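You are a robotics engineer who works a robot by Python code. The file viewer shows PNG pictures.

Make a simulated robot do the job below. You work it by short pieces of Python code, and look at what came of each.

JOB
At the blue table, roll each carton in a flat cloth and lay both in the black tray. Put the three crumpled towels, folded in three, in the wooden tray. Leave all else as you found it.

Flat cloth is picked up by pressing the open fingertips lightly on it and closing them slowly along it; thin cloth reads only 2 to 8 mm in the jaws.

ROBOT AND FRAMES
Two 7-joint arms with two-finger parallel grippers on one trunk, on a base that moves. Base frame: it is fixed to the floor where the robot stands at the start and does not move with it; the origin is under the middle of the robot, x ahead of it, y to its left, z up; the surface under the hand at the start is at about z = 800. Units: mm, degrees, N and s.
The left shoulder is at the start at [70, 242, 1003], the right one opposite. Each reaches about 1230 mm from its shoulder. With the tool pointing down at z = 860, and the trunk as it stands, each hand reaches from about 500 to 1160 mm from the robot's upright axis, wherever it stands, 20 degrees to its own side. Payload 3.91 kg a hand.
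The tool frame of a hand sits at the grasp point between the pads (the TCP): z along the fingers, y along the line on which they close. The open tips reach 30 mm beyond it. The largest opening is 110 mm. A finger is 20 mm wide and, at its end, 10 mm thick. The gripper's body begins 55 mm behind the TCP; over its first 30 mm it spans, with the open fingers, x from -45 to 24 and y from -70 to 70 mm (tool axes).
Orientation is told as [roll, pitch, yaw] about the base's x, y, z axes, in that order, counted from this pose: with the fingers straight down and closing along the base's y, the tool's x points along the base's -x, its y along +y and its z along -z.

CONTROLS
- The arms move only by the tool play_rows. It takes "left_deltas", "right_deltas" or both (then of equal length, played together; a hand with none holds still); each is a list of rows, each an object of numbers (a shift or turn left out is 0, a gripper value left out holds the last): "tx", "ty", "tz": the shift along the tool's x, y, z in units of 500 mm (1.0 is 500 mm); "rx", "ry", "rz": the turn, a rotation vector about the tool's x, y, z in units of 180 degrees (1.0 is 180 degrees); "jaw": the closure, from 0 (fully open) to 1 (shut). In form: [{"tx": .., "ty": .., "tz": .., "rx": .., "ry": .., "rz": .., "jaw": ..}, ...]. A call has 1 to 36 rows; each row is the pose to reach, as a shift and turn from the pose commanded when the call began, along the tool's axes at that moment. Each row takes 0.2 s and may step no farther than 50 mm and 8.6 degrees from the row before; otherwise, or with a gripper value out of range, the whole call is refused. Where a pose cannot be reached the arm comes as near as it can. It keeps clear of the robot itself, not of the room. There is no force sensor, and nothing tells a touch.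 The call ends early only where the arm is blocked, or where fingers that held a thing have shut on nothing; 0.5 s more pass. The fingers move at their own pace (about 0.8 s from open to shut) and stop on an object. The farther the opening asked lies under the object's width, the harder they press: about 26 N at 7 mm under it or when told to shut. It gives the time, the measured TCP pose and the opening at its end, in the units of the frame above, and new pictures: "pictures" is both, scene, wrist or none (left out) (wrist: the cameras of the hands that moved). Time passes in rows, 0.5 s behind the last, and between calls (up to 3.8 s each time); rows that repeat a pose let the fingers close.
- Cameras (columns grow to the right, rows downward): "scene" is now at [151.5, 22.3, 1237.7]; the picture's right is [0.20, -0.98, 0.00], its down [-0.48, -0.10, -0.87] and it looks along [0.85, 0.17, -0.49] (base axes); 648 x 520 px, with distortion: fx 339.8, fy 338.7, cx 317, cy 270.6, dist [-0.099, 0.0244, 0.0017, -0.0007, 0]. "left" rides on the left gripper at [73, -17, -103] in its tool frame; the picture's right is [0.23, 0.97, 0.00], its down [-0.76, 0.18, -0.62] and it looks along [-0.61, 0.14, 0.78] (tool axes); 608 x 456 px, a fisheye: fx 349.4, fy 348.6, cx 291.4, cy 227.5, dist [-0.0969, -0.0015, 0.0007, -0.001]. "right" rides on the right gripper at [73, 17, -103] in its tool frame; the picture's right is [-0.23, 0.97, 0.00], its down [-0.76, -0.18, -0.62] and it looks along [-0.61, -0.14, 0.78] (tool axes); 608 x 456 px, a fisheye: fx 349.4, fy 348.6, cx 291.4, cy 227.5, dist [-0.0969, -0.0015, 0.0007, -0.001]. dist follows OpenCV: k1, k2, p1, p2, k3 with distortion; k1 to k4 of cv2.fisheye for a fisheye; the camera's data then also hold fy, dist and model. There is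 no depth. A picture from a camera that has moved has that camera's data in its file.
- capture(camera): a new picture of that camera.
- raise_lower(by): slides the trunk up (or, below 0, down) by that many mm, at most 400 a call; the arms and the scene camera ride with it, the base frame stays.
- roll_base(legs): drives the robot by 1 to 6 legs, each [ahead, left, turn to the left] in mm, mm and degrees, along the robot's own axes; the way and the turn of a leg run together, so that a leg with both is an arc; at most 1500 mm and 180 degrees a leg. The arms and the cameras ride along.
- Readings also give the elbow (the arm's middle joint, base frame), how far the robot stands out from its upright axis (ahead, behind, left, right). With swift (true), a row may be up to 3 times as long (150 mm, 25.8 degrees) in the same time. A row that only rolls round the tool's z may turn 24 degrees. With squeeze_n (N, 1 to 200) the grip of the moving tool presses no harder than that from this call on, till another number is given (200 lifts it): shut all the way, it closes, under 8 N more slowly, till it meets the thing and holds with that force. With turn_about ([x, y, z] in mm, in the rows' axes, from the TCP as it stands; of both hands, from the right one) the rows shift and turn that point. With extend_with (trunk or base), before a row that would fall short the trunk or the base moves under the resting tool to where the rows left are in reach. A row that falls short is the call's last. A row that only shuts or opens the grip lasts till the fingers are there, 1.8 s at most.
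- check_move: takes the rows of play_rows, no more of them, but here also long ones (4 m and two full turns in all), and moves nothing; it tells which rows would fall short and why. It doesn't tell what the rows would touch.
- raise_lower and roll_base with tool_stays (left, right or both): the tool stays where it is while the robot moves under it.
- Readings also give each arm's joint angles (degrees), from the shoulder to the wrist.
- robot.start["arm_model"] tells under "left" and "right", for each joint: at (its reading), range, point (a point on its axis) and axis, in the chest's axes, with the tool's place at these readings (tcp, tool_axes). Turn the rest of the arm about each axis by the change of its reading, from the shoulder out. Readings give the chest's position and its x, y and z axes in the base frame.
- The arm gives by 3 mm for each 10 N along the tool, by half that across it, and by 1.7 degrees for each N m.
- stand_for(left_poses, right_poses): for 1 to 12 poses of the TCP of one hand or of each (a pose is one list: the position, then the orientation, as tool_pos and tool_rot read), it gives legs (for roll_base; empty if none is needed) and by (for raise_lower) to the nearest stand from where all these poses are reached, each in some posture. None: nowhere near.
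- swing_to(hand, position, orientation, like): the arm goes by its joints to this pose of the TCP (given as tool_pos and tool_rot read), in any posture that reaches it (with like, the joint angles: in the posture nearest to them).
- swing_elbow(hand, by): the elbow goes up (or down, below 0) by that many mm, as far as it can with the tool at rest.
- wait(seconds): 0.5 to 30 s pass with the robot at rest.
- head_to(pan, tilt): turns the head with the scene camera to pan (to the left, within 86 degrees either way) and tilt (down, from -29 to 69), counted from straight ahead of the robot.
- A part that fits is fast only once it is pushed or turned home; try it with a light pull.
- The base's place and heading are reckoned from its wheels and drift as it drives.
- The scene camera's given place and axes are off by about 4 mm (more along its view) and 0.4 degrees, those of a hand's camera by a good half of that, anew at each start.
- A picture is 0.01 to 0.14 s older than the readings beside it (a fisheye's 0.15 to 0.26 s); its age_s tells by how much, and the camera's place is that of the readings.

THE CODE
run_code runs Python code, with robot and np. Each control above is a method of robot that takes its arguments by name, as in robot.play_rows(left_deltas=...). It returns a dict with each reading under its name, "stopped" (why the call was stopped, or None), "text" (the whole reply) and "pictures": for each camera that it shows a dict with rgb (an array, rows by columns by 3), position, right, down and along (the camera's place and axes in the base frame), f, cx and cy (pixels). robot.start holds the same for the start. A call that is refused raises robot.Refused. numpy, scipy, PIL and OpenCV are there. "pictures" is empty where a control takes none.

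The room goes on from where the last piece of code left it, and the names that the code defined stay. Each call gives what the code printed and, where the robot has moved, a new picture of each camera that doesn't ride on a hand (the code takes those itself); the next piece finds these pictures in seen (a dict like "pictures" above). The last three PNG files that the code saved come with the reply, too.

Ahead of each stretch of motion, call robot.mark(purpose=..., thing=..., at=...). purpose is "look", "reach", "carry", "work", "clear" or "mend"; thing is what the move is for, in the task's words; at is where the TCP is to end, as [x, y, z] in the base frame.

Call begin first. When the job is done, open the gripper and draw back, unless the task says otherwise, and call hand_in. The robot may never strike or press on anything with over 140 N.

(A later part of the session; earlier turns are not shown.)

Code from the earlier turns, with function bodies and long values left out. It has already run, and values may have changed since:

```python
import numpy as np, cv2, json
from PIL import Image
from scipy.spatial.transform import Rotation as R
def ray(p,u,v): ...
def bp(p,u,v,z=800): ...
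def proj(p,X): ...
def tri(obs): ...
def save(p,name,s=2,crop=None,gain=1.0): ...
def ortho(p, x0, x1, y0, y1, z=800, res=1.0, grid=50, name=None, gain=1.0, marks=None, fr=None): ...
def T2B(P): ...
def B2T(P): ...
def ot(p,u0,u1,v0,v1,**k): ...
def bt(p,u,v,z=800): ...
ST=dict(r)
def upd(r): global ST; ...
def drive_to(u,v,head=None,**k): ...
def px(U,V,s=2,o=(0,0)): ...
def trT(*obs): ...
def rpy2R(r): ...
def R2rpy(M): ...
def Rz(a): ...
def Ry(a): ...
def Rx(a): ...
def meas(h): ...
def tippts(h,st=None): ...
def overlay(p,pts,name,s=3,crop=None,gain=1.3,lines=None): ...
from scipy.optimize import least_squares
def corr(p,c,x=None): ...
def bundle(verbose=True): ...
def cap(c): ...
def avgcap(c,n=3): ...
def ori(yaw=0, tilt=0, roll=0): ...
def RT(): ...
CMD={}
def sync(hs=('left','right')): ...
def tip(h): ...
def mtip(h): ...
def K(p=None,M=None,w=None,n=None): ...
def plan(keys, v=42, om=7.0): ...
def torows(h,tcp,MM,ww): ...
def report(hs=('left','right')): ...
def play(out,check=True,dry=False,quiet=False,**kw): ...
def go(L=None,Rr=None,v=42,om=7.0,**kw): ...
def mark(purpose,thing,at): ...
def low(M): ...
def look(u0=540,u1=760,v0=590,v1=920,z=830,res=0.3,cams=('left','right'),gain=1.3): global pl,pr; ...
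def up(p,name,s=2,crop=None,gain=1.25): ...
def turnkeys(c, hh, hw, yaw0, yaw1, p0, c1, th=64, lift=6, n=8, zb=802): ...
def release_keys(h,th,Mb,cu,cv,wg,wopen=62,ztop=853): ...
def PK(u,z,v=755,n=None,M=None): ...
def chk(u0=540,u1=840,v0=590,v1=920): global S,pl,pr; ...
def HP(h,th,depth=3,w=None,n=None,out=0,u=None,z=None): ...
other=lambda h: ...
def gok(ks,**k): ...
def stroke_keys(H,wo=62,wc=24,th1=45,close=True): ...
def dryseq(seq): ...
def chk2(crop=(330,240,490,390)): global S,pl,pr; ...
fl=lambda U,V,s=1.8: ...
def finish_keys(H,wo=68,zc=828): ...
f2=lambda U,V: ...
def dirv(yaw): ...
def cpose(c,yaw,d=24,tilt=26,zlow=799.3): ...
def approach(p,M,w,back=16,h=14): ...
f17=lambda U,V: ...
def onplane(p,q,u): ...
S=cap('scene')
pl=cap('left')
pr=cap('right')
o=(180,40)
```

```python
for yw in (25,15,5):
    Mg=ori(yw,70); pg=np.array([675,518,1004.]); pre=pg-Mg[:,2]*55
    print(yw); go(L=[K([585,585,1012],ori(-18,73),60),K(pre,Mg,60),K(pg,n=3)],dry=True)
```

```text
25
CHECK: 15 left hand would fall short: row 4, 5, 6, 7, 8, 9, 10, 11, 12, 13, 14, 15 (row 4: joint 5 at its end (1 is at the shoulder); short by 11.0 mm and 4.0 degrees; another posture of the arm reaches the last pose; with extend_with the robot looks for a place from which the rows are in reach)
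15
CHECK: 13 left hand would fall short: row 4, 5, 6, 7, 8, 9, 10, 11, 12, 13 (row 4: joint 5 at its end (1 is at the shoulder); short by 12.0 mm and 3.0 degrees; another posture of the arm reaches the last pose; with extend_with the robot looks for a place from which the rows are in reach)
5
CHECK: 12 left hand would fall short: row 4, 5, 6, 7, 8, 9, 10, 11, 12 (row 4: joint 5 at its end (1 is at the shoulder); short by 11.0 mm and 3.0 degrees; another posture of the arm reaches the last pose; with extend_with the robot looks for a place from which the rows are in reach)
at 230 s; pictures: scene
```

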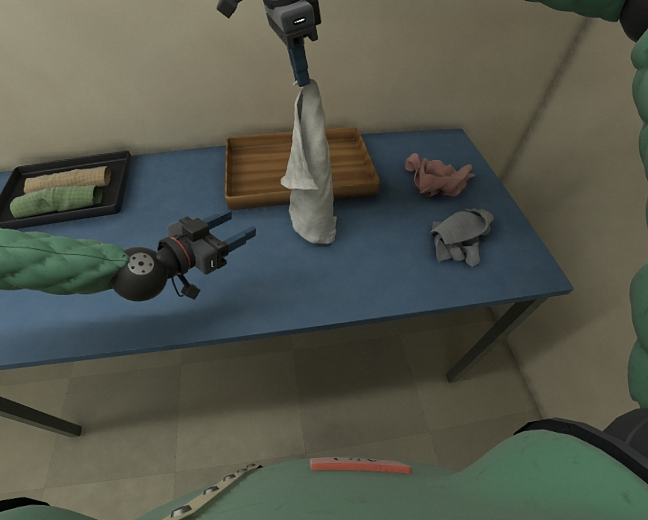

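```python
AM=robot.start['arm_model']
def chestT():
    A=np.array(ST['chest axes']).T; p=np.array(ST['chest position'],float)
    return p,A
def fk(h,q,full=False):
    m=AM[h]; P=np.array(m['point']+[m['tcp']],float); Ax=np.array(m['axis'],float); M=np.array(m['tool_axes'],float).T
    for i in range(7):
        Rm=R.from_rotvec(Ax[i]/np.linalg.norm(Ax[i])*np.radians(q[i]-m['at'][i])).as_matrix()
        P[i+1:]=(P[i+1:]-P[i])@Rm.T+P[i]; Ax[i+1:]=Ax[i+1:]@Rm.T; M=Rm@M
    p,A=chestT(); PT=B2T(p+P@A.T); MT=RT().T@A@M
    return (PT,MT) if full else (PT[-1]+30*MT[:,2],MT)
for h in('left','right'):
    p,M=fk(h,ST[h+'_joint angles']); print(h,p.round(),mtip(h).round(),np.degrees(R.from_matrix(M.T@CMD[h][1]).magnitude()).round(1))
def ik(h,p,M,q0,w=0.02):
    rg=np.array(AM[h]['range']); q0=np.clip(np.array(q0,float),rg[:,0]+3,rg[:,1]-3)
    def f(q):
        a,B=fk(h,q); return np.concatenate([a-p,3*np.degrees(R.from_matrix(B@M.T).as_rotvec()),w*(q-q0)])
    s=least_squares(f,q0,bounds=(rg[:,0]+2,rg[:,1]-2)); return s.x,np.linalg.norm(s.fun[:6])
q0=np.array(ST['left_joint angles'])
for yw in (15,5):
    Mg=ori(yw,68); pg=np.array([675,518,1004.]); pre=pg-Mg[:,2]*80+[0,25,0]
    q,e=ik('left',pre,Mg,[95,15,-120,115,10,-90,110]); print(yw,q.round(),round(e,1),fk('left',q,True)[0][3].round())
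    print([fk('left',q0+(q-q0)*f)[0].round().tolist() for f in np.linspace(0,1,7)])
```

```text
left [592. 659. 997.] [598. 661. 990.] 0.6
right [ 705.  517. 1212.] [ 713.  521. 1204.] 0.9
15 [  99.    8. -118.  126.   33. -113.  135.] 0.0 [ 581.  878. 1350.]
[[592.0, 659.0, 997.0], [500.0, 559.0, 987.0], [424.0, 536.0, 940.0], [416.0, 559.0, 889.0], [478.0, 579.0, 877.0], [560.0, 565.0, 929.0], [603.0, 524.0, 1034.0]]
5 [  91.   17. -113.  131.   18. -110.  120.] 0.0 [ 572.  959. 1279.]
[[592.0, 659.0, 997.0], [494.0, 563.0, 992.0], [416.0, 542.0, 946.0], [410.0, 561.0, 892.0], [473.0, 575.0, 877.0], [556.0, 562.0, 928.0], [601.0, 537.0, 1034.0]]
at 230 s; pictures: none, as the robot has not moved
```

```python
go(Rr=[K([722,520,1250],ori(-92,10),n=4)])
ims=[]
for i in range(6):
    S=cap('scene'); ims.append(cv2.resize(S['rgb'][50:260,250:370],None,fx=2,fy=2,interpolation=cv2.INTER_CUBIC)); upd(robot.wait(seconds=0.5))
Image.fromarray(np.hstack(ims)).save('a.png')
S=cap('scene'); pl=cap('left'); up(pl,'l.png',s=2,gain=1.3)
```

```text
rows 4 clock 231.4
right tip [ 718.9  520.7 1250.5] err [-3.1  0.7  0.5] rot err 0.5 w 3.5 q [ 112   31  -97  101  105 -100  160] elbow [ 492.  105. 1457.]
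at 236 s; pictures: scene, a.png, l.png
```

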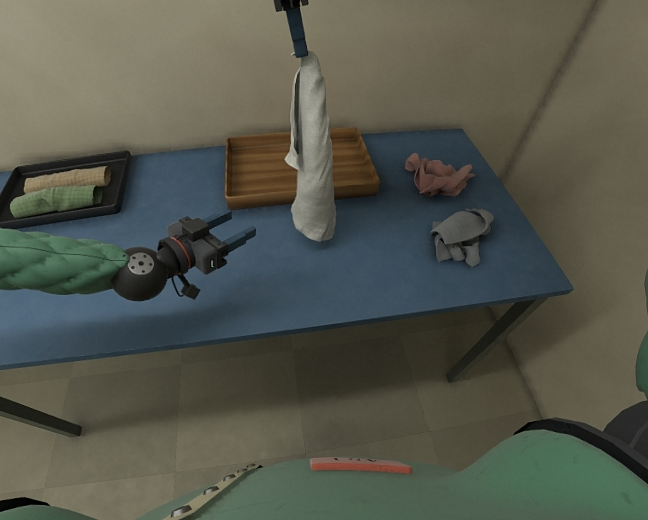

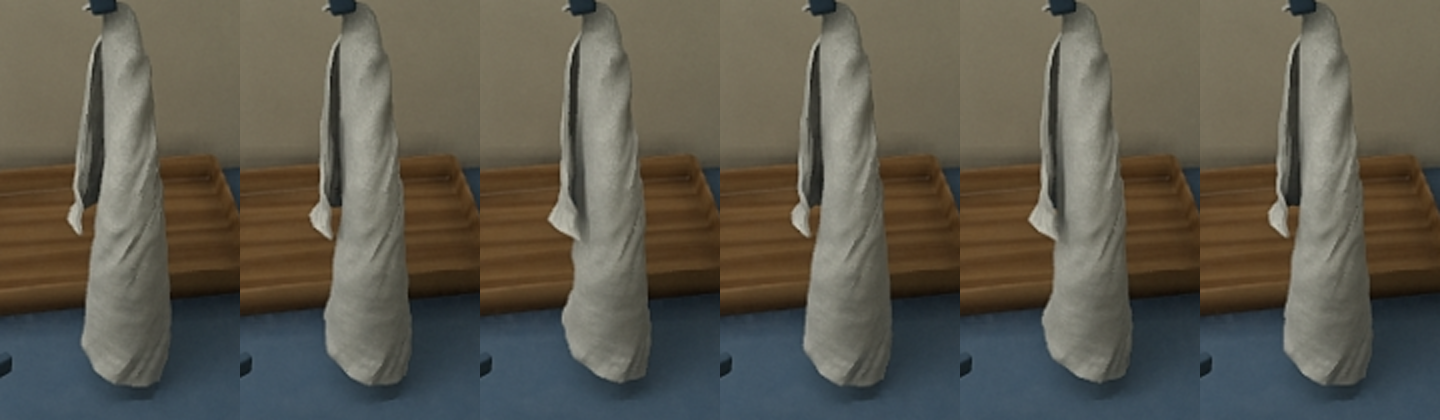

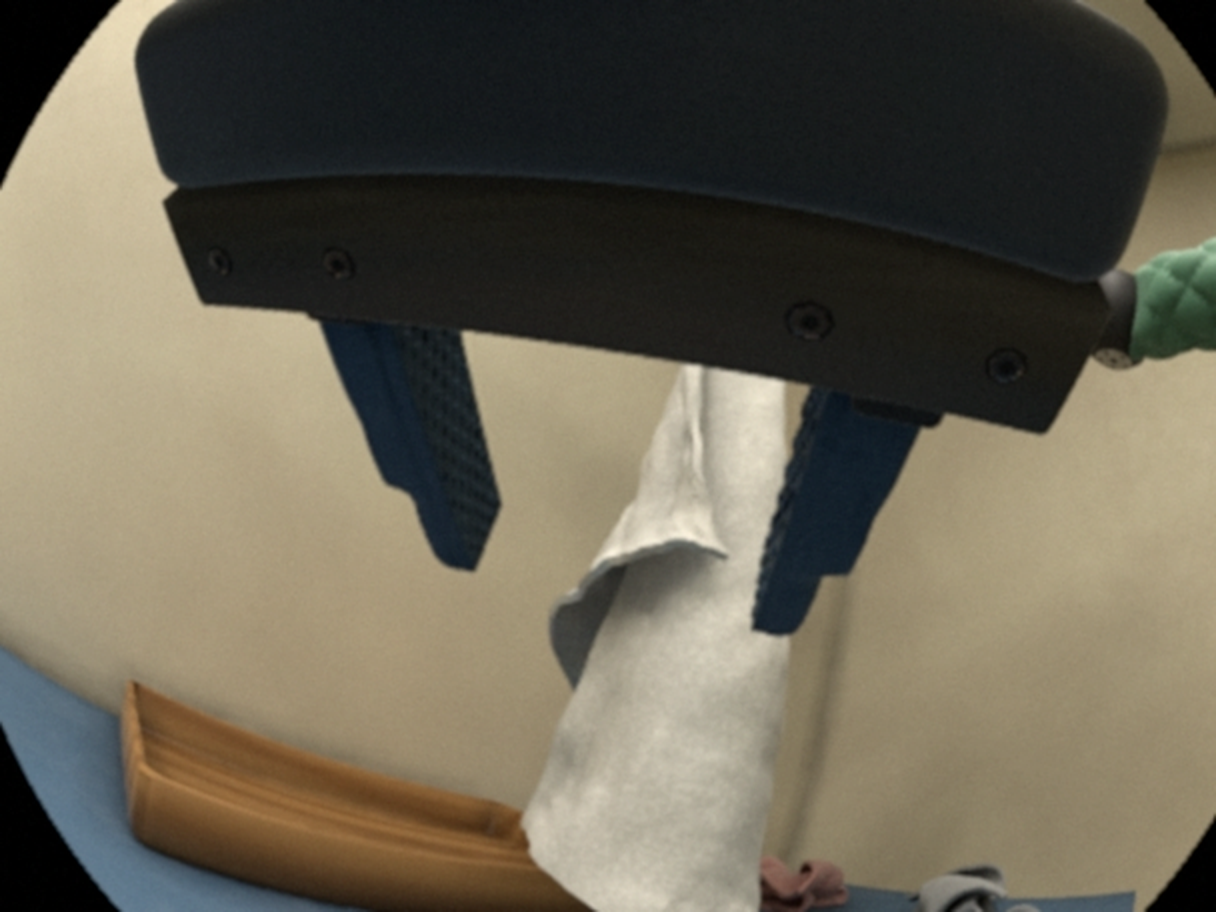

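```python
pl=cap('left'); S=cap('scene'); pr=cap('right')
save(S,'a.png',s=10,crop=(270,120,350,200),gain=1.3); up(pl,'l.png',s=5,crop=(250,220,430,380),gain=1.3); up(pr,'r.png',s=5,crop=(220,270,410,456),gain=1.1)
for yw,tl in ((-30,85),(-20,85),(-20,95),(-10,90),(-10,100)):
    Mg=ori(yw,tl); pg=np.array([695,535,1045.]); pre=pg-Mg[:,2]*55
    print(yw,tl); go(L=[K(pre,Mg,60),K(pg,n=3)],dry=True)
```

```text
-30 85
CHECK: 7 every row is in reach
-20 85
CHECK: 8 every row is in reach
-20 95
CHECK: 8 every row is in reach
-10 90
CHECK: 9 every row is in reach
-10 100
CHECK: 10 every row is in reach
at 236 s; pictures: scene, a.png, l.png, r.png
```

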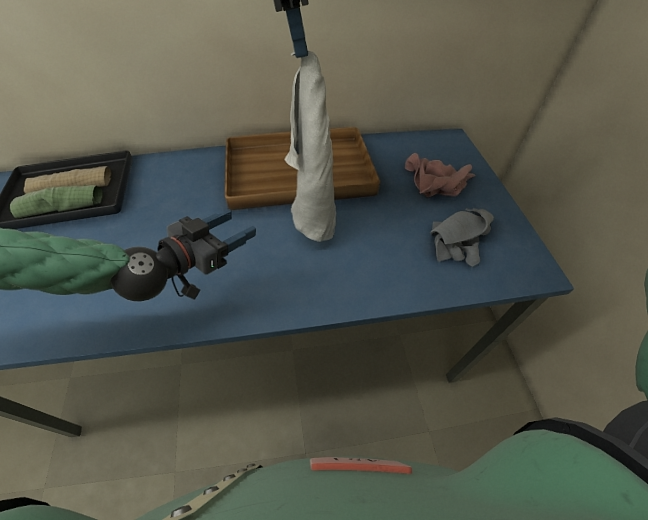

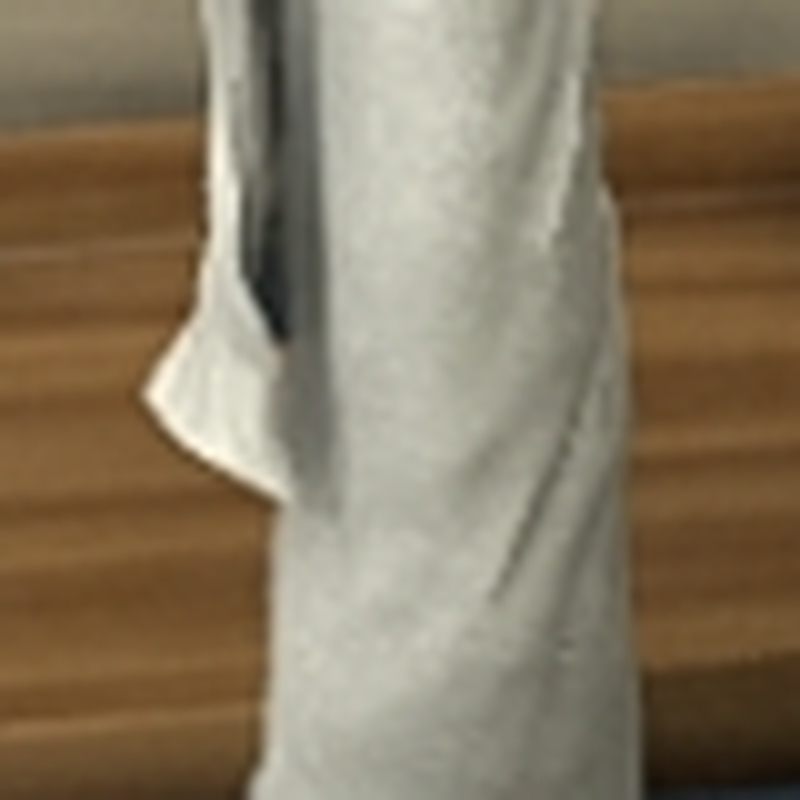

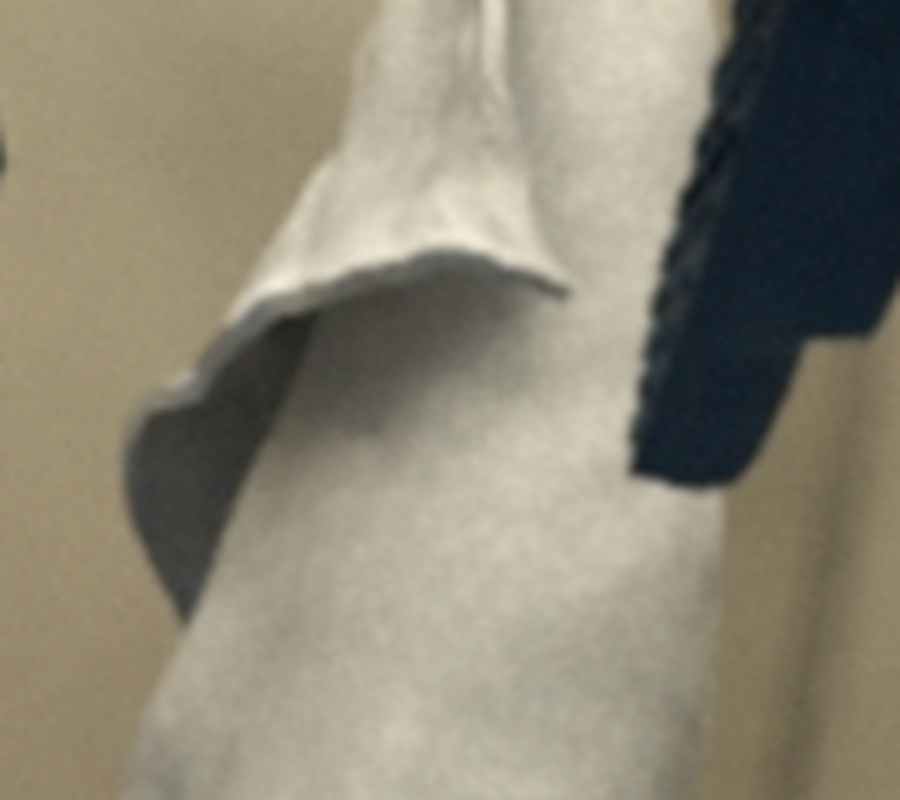

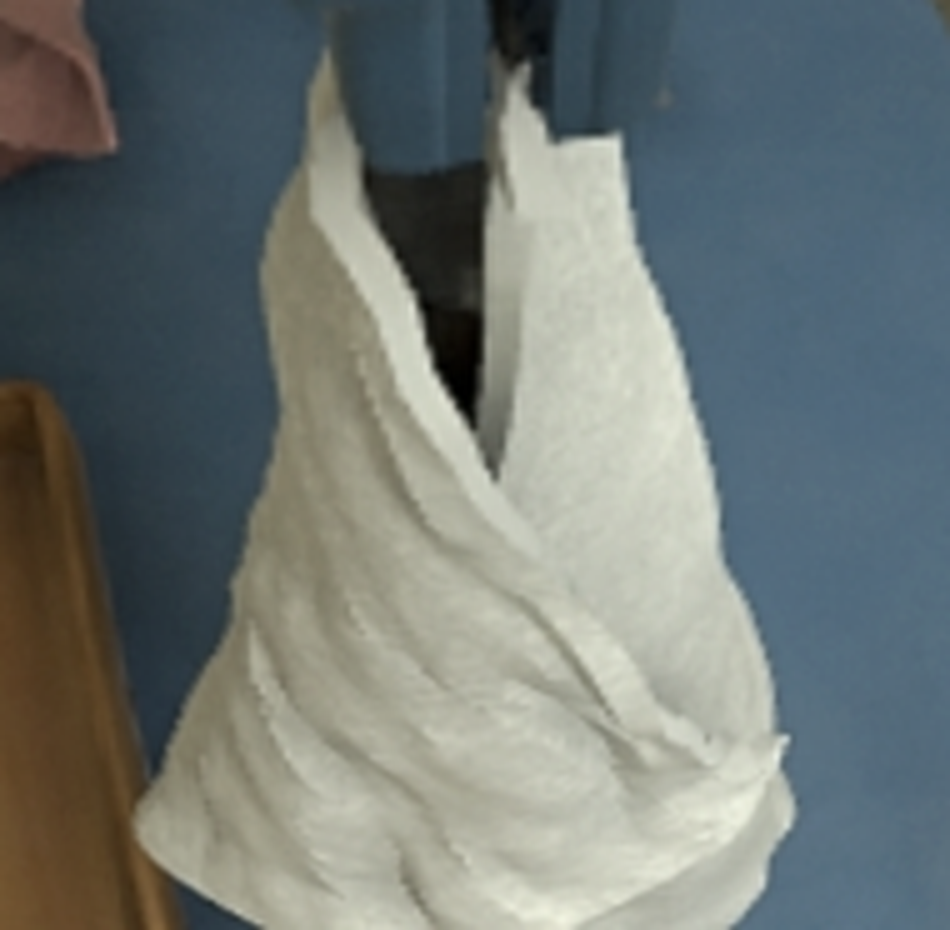

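```python
def fc(U,V,s,o): # pixel of a flipped, cropped, scaled hand picture
    a,b=px(U,V,s,o); return (607-a,455-b)
C,e=trT((S,px(290,500,10,(270,120))),(pl,fc(570,293,5,(250,220))),(pr,fc(785,737,5,(220,270)))); print(C,e)
print('edge bulge',trT((S,px(145,398,10,(270,120))),(pl,fc(380,268,5,(250,220)))))
Mg=ori(-8,92); pg=C+np.array([24,8,6.]); pre=pg-Mg[:,2]*52
go(L=[K(pre,Mg,52)])
pl=cap('left'); S=cap('scene'); pr=cap('right')
save(S,'a.png',s=8,crop=(240,110,360,220),gain=1.3); up(pl,'l.png',s=2,gain=1.3); up(pr,'r.png',s=5,crop=(220,270,450,456),gain=1.1)
```

```text
[ 675.3  535.9 1042.8] [0.7, 0.3, 0.6]
edge bulge (array([ 705. ,  559.4, 1044.7]), [5.3, 5.3])
rows 7 clock 238.6
left tip [ 646.   551.5 1046.9] err [-1.8  0.4 -0. ] rot err 0.2 w 51.4 q [  78   28 -110  130  154   99  -78] elbow [ 524. 1056. 1168.]
at 239 s; pictures: scene, a.png, l.png, r.png
```

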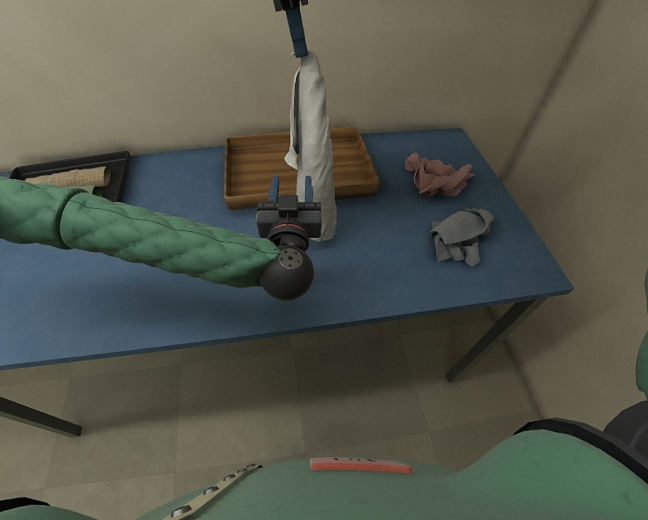

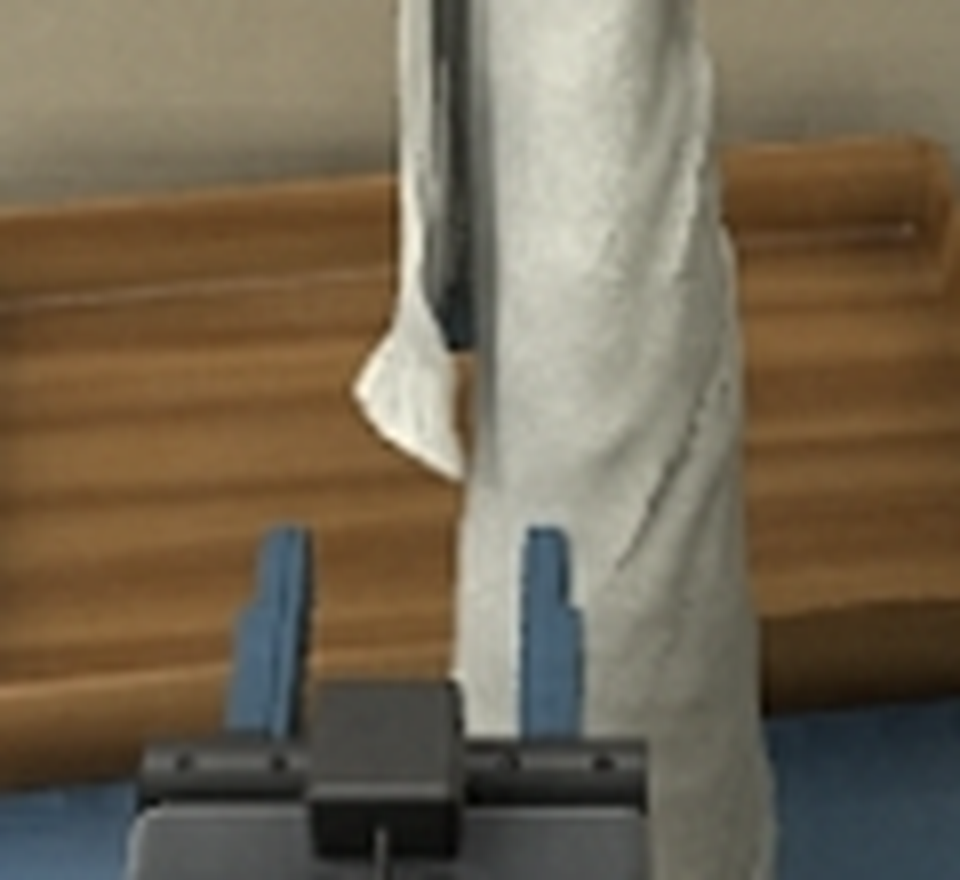

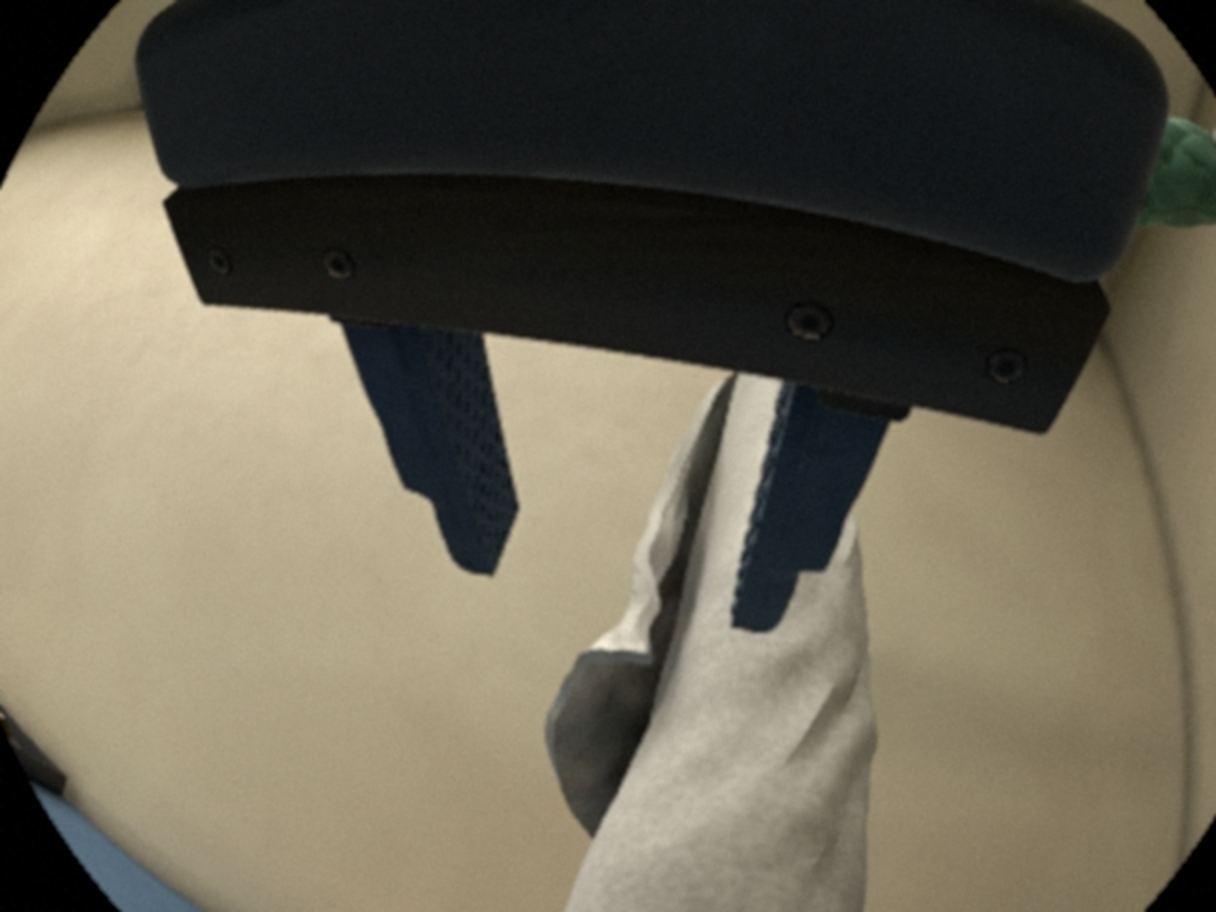

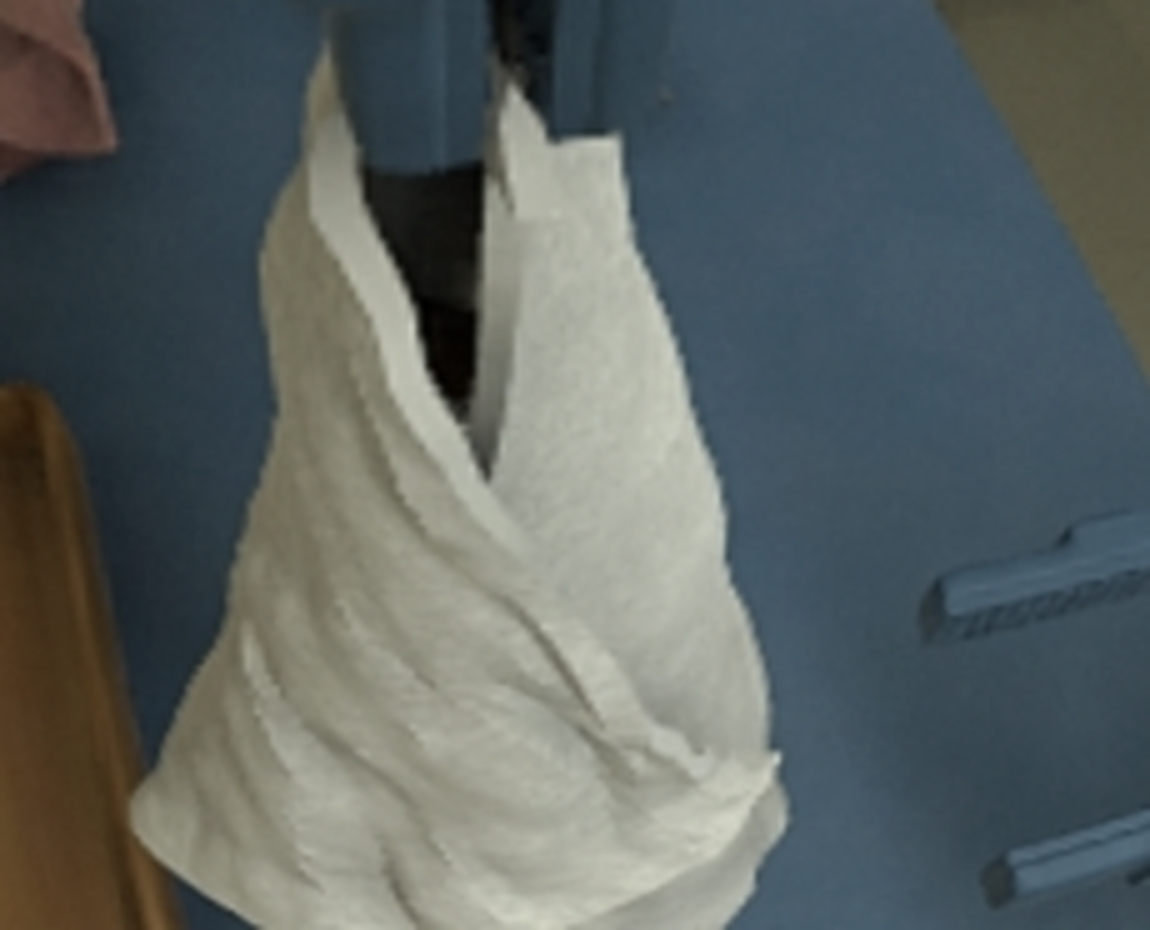

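```python
go(L=[K([704,548,1052],None,40,n=4),K(w=0,n=4),K(n=2)])
pl=cap('left'); S=cap('scene'); pr=cap('right')
save(S,'a.png',s=8,crop=(240,110,360,220),gain=1.3); up(pl,'l.png',s=1.7,gain=1.3); up(pr,'r.png',s=4,crop=(220,270,450,456),gain=1.1)
```

```text
rows 10 clock 253.9
left tip [ 702.8  549.1 1052.3] err [-1.2  1.1  0.3] rot err 0.3 w 3.1 q [  77   29 -105  124  155   92  -79] elbow [ 516. 1067. 1158.]
at 254 s; pictures: scene, a.png, l.png, r.png
```

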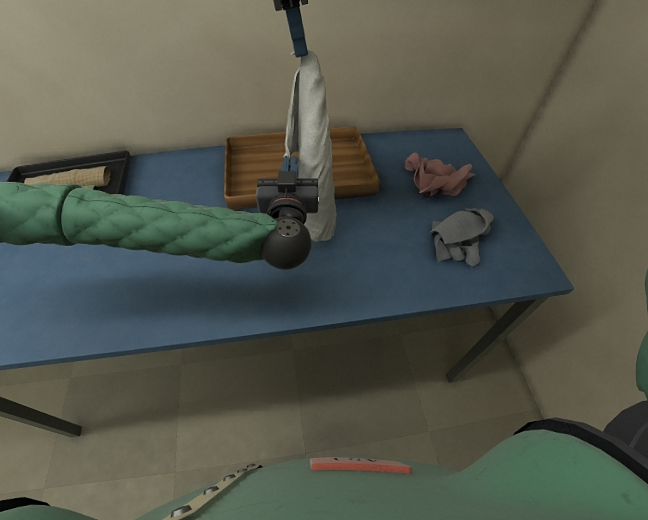

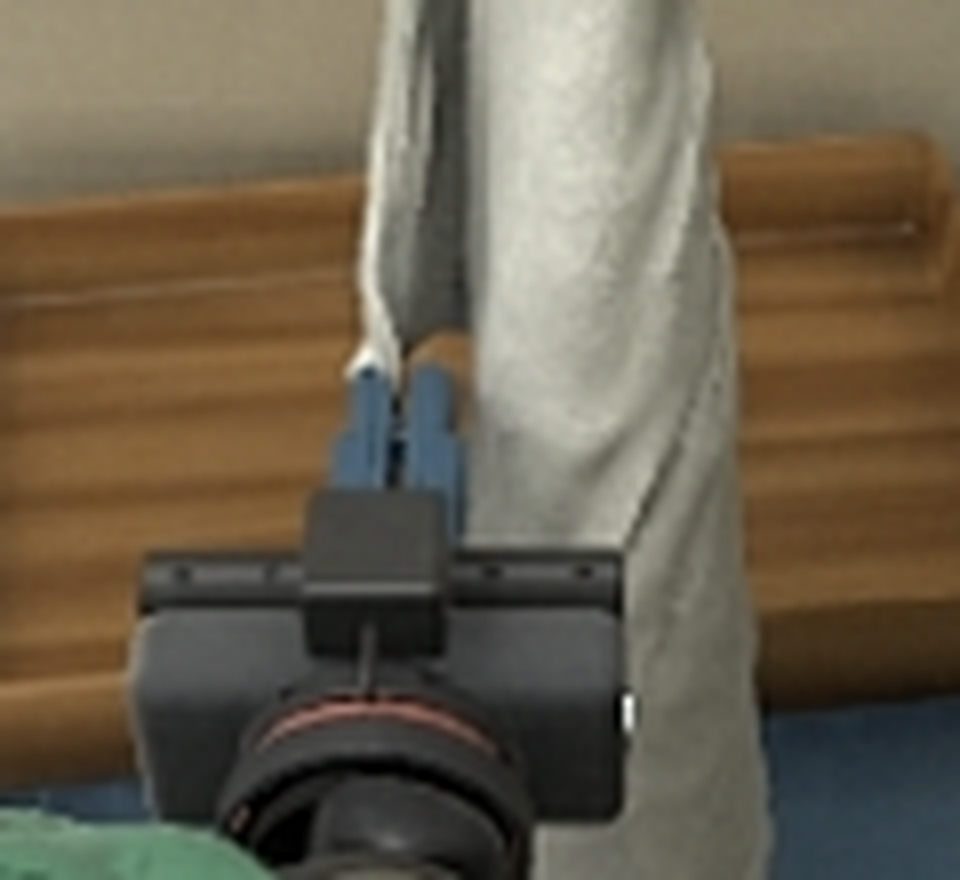

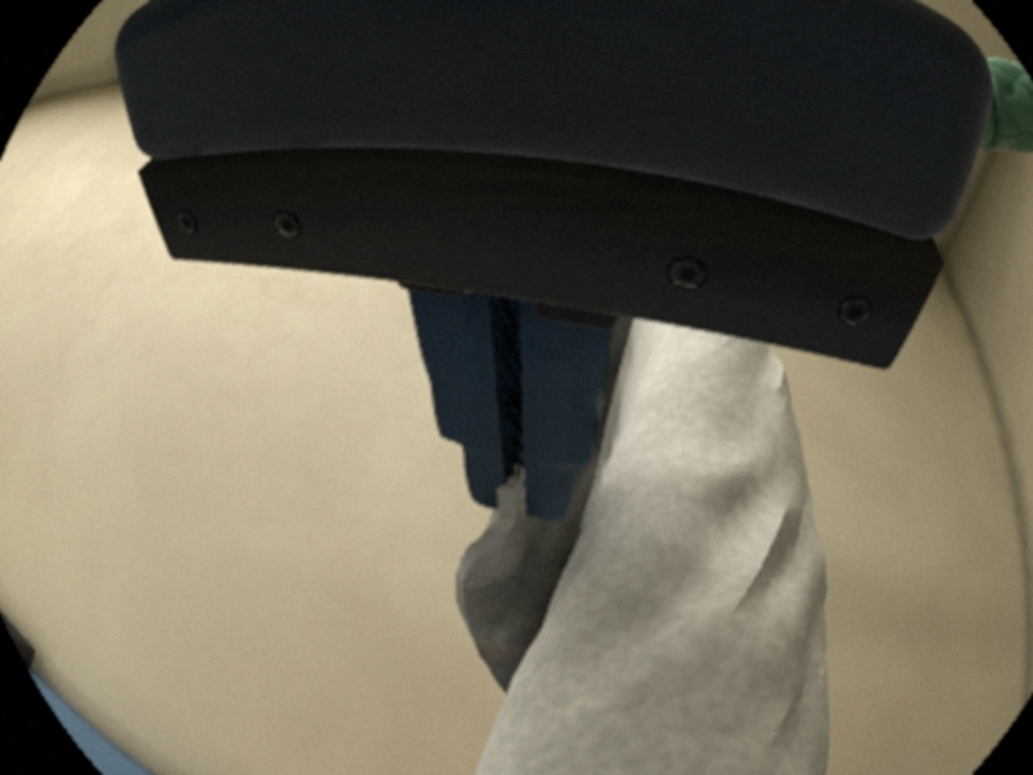

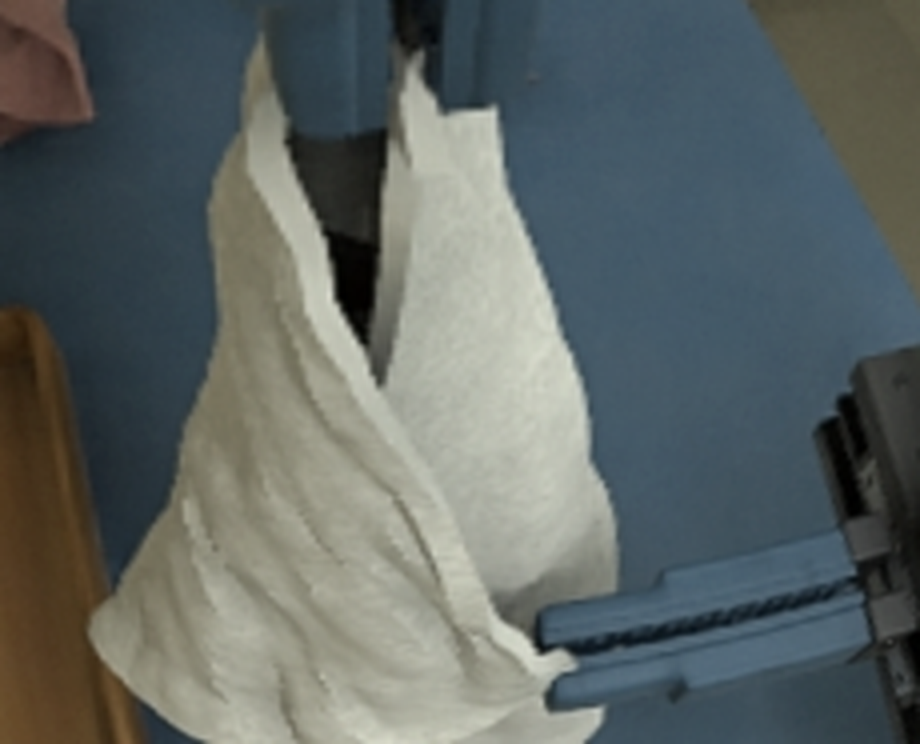

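```python
mark('work','spread the white towel',[705,700,1210])
kL=[K([705,600,1080],ori(-48,86)),K([705,660,1125],ori(-84,72)),K([705,690,1175],ori(-90,45)),K([705,700,1210],ori(-90,18))]
kR=[K([716,515,1245],ori(-55,10)),K([712,508,1232],ori(-18,12)),K([708,503,1220],ori(14,14)),K([705,500,1210],ori(42,15))]
go(L=kL,Rr=kR,om=8,dry=True)
```

```text
CHECK: 20 every row is in reach
at 254 s; pictures: scene
```

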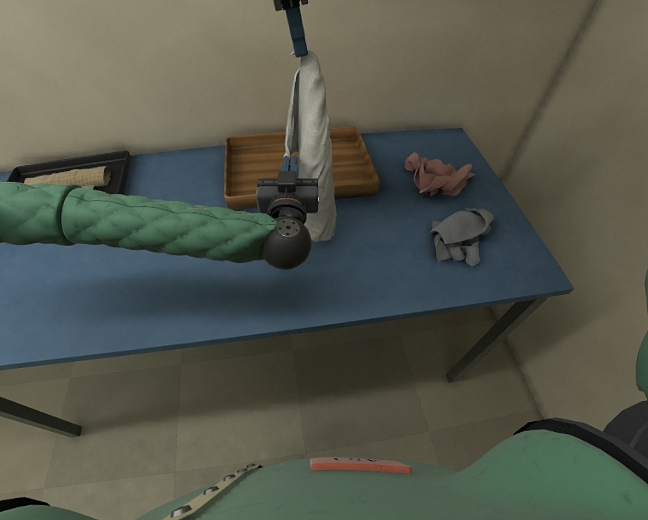

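```python
go(L=kL,Rr=kR,om=8)
S=cap('scene'); save(S,'a.png',s=4,crop=(160,30,440,290),gain=1.15)
pr=cap('right'); up(pr,'r.png',s=1.5,gain=1.15); pl=cap('left'); up(pl,'l.png',s=1.5,gain=1.15)
```

```text
rows 20 clock 259.2
left tip [ 702.6  700.6 1210.3] err [-2.4  0.6  0.3] rot err 0.4 w 2.9 q [ 116   45 -106  109  116  -70  -31] elbow [ 416. 1190. 1449.]
right tip [ 702.5  500.3 1209.8] err [-2.5  0.3 -0.2] rot err 0.1 w 3.6 q [102  43 -88 114  95 -82  29] elbow [ 450.    5. 1372.]
at 260 s; pictures: scene, a.png, r.png, l.png
```

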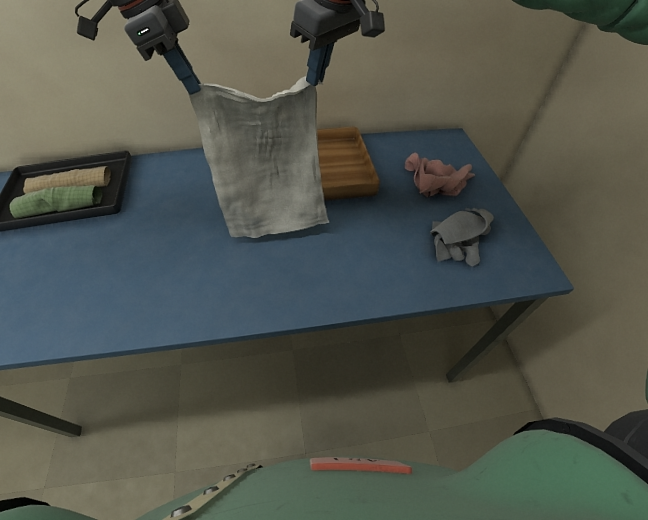

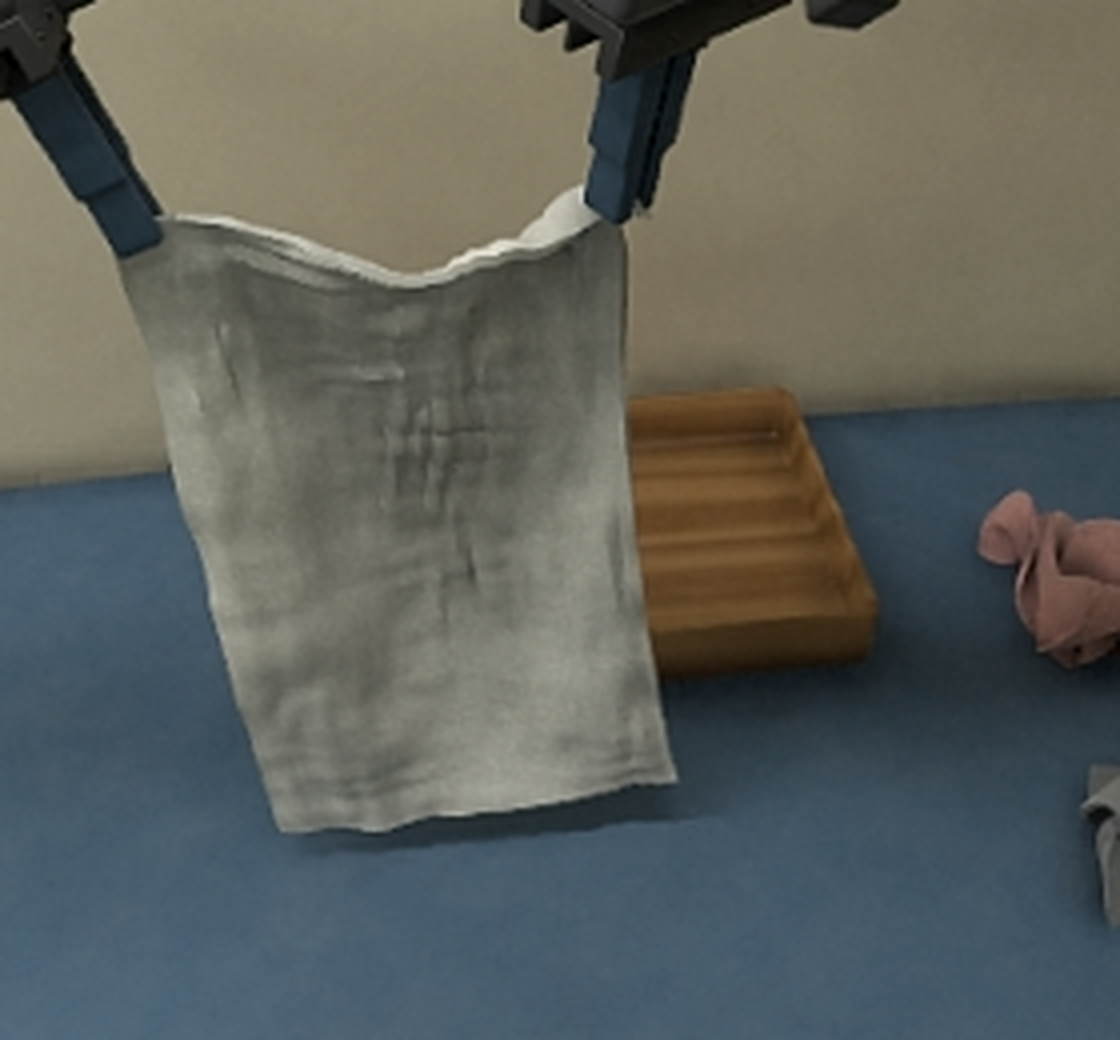

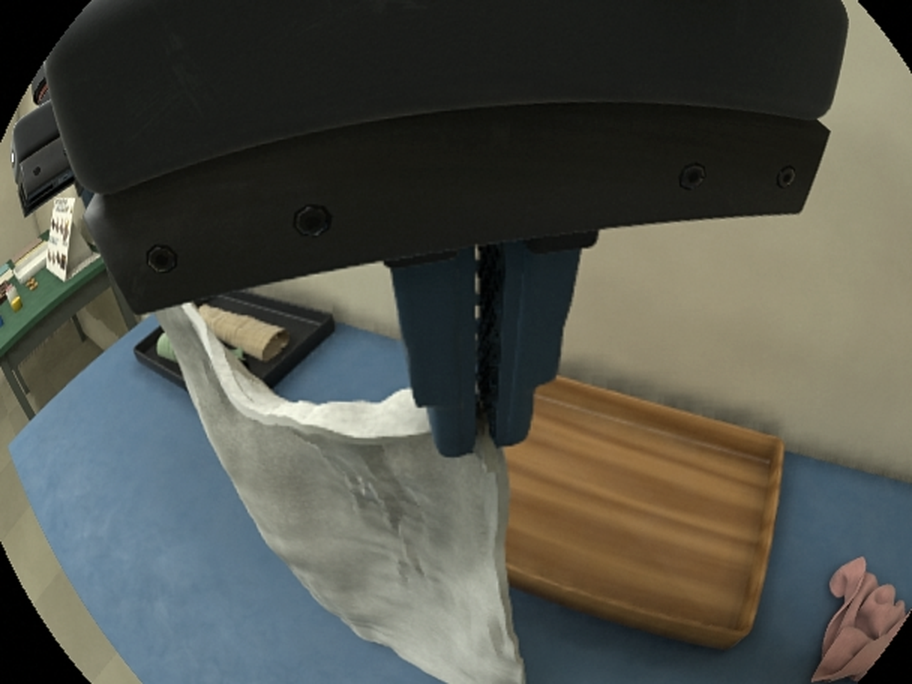

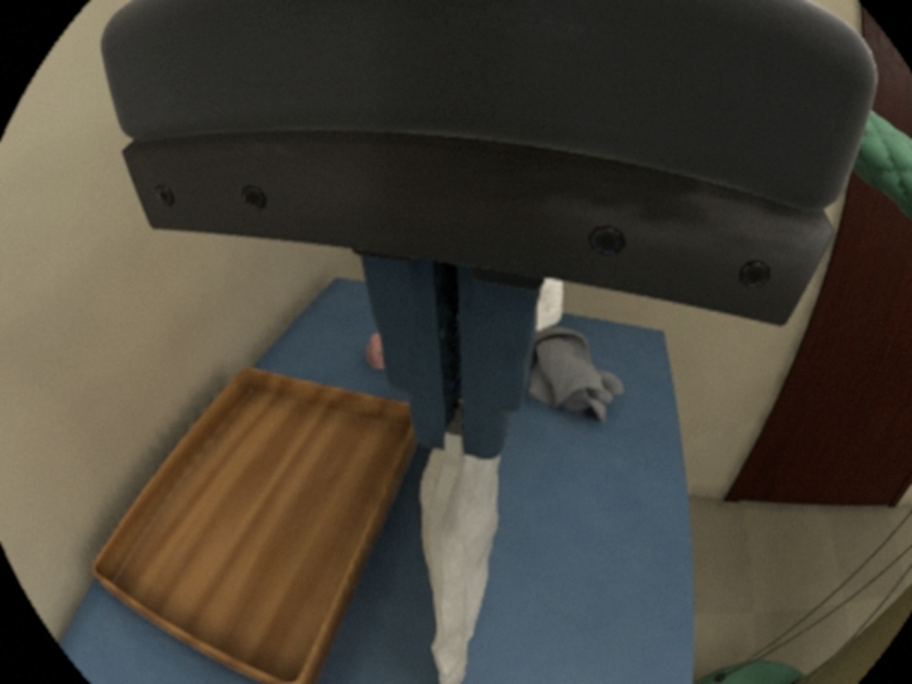

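```python
o=(160,30)
for q in [(280,830),(677,782),(480,812),(120,260),(160,215),(625,228),(410,283)]: print(q,onplane(S,px(*q,4,o),703))
```

```text
(280, 830) [703. 715. 833.]
(677, 782) [703. 462. 839.]
(480, 812) [703. 589. 829.]
(120, 260) [ 703.  712. 1201.]
(160, 215) [ 703.  691. 1218.]
(625, 228) [ 703.  496. 1197.]
(410, 283) [ 703.  592. 1179.]
at 260 s; pictures: none, as the robot has not moved
```

```python
mark('work','lay out the white towel',[520,495,910])
path=[(790,1200),(800,1186),(770,1160),(640,1032),(520,915)]
go(L=[K([u,707,z]) for u,z in path],Rr=[K([u,493,z]) for u,z in path],v=28)
S=avgcap('scene'); ot(S,420,880,400,800,z=803,res=0.5,grid=20,name='a.png',gain=1.15)
pr=cap('right'); up(pr,'r.png',s=1.5,gain=1.15); pl=cap('left'); up(pl,'l.png',s=1.5,gain=1.15)
```

```text
rows 20 clock 265.4
left tip [519.  707.3 914.6] err [-1.   0.3 -0.4] rot err 0.4 w 2.9 q [ 100   50 -122  132   80  -49   -8] elbow [ 414. 1226. 1329.]
right tip [520.  493.3 914.2] err [-0.   0.3 -0.8] rot err 0.3 w 3.6 q [  83   49 -103  136   61  -70   50] elbow [ 419.  -35. 1224.]
at 266 s; pictures: scene, a.png, r.png, l.png
```

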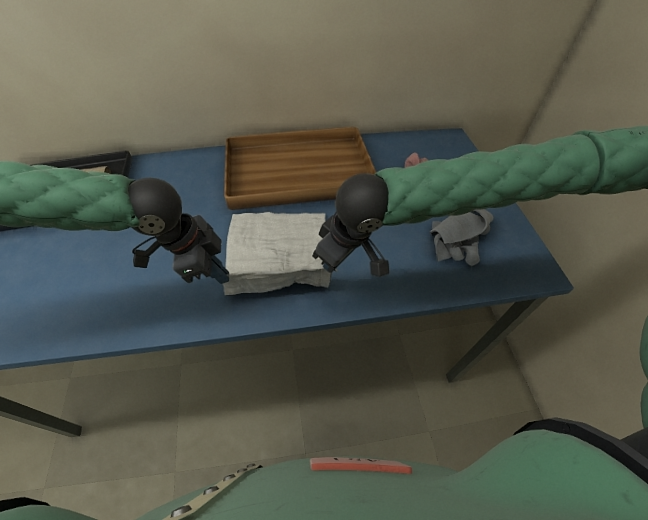

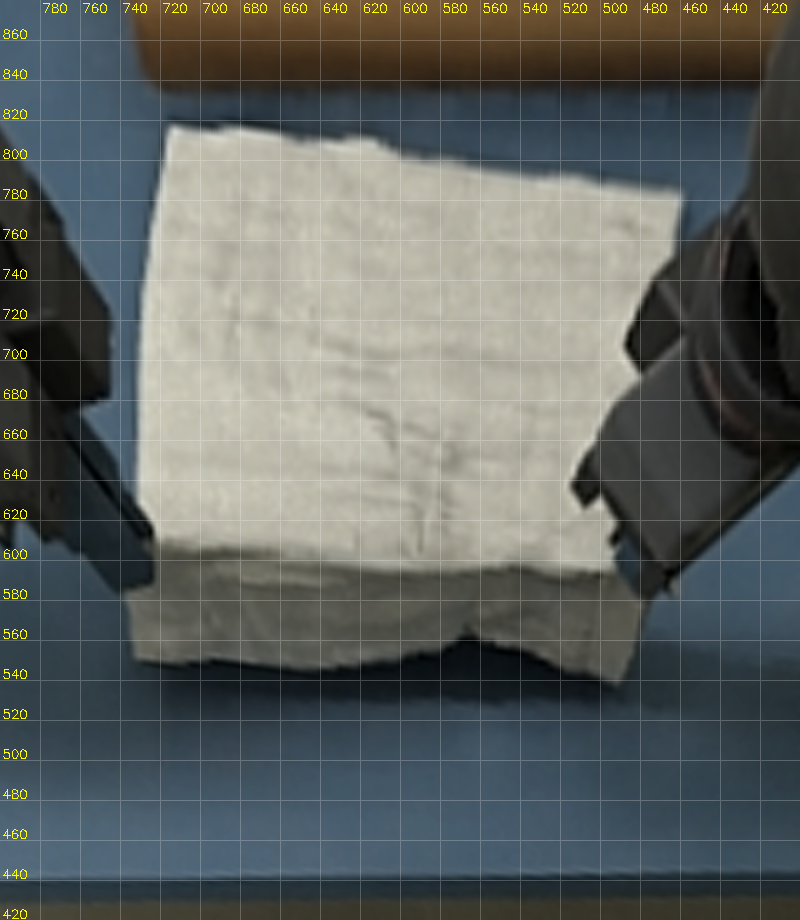

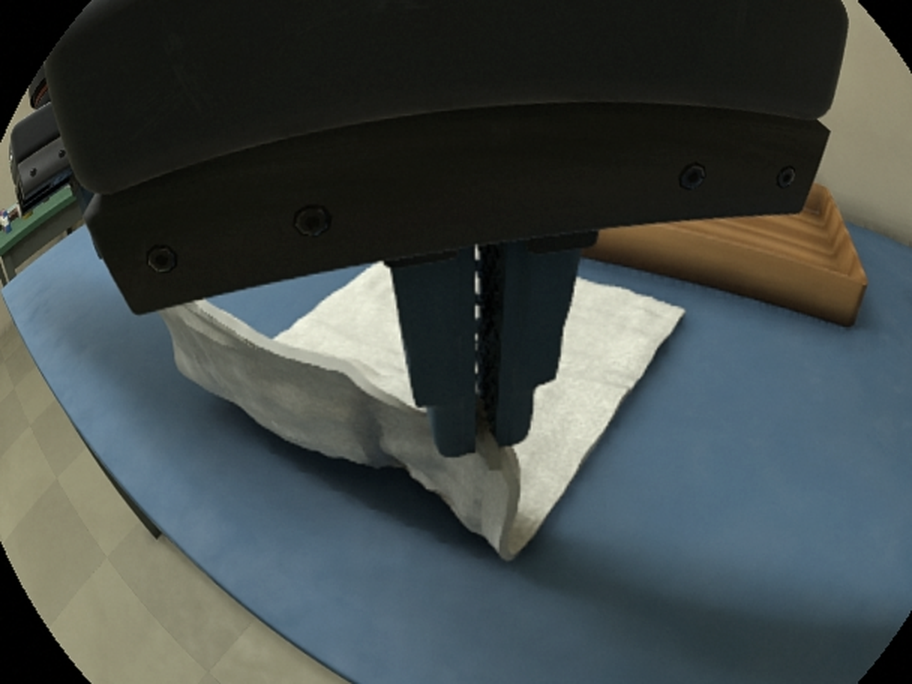

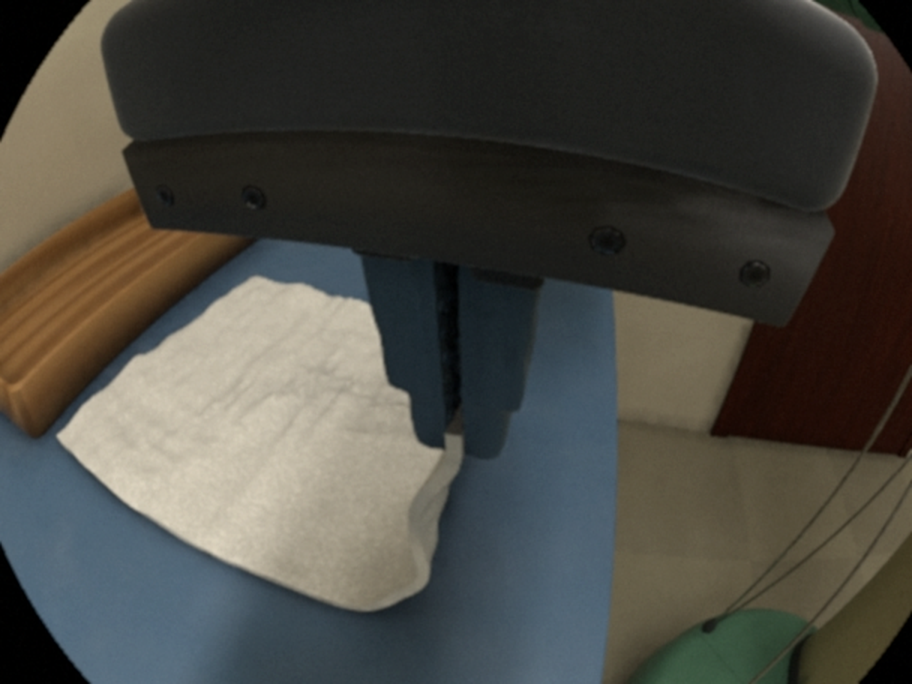

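```python
report()
p=avgcap('scene',3)
save(p,'s.png',2)
ot(p,440,1160,250,900,z=803,res=1.2,grid=50,name='top.png')
```

```text
left tip [519.  707.3 914.6] err [-1.   0.3 -0.4] rot err 0.4 w 2.9 q [ 100   50 -122  132   80  -49   -8] elbow [ 414. 1226. 1329.]
right tip [520.  493.3 914.2] err [-0.   0.3 -0.8] rot err 0.3 w 3.6 q [  83   49 -103  136   61  -70   50] elbow [ 419.  -35. 1224.]
at 266 s; pictures: s.png, top.png
```

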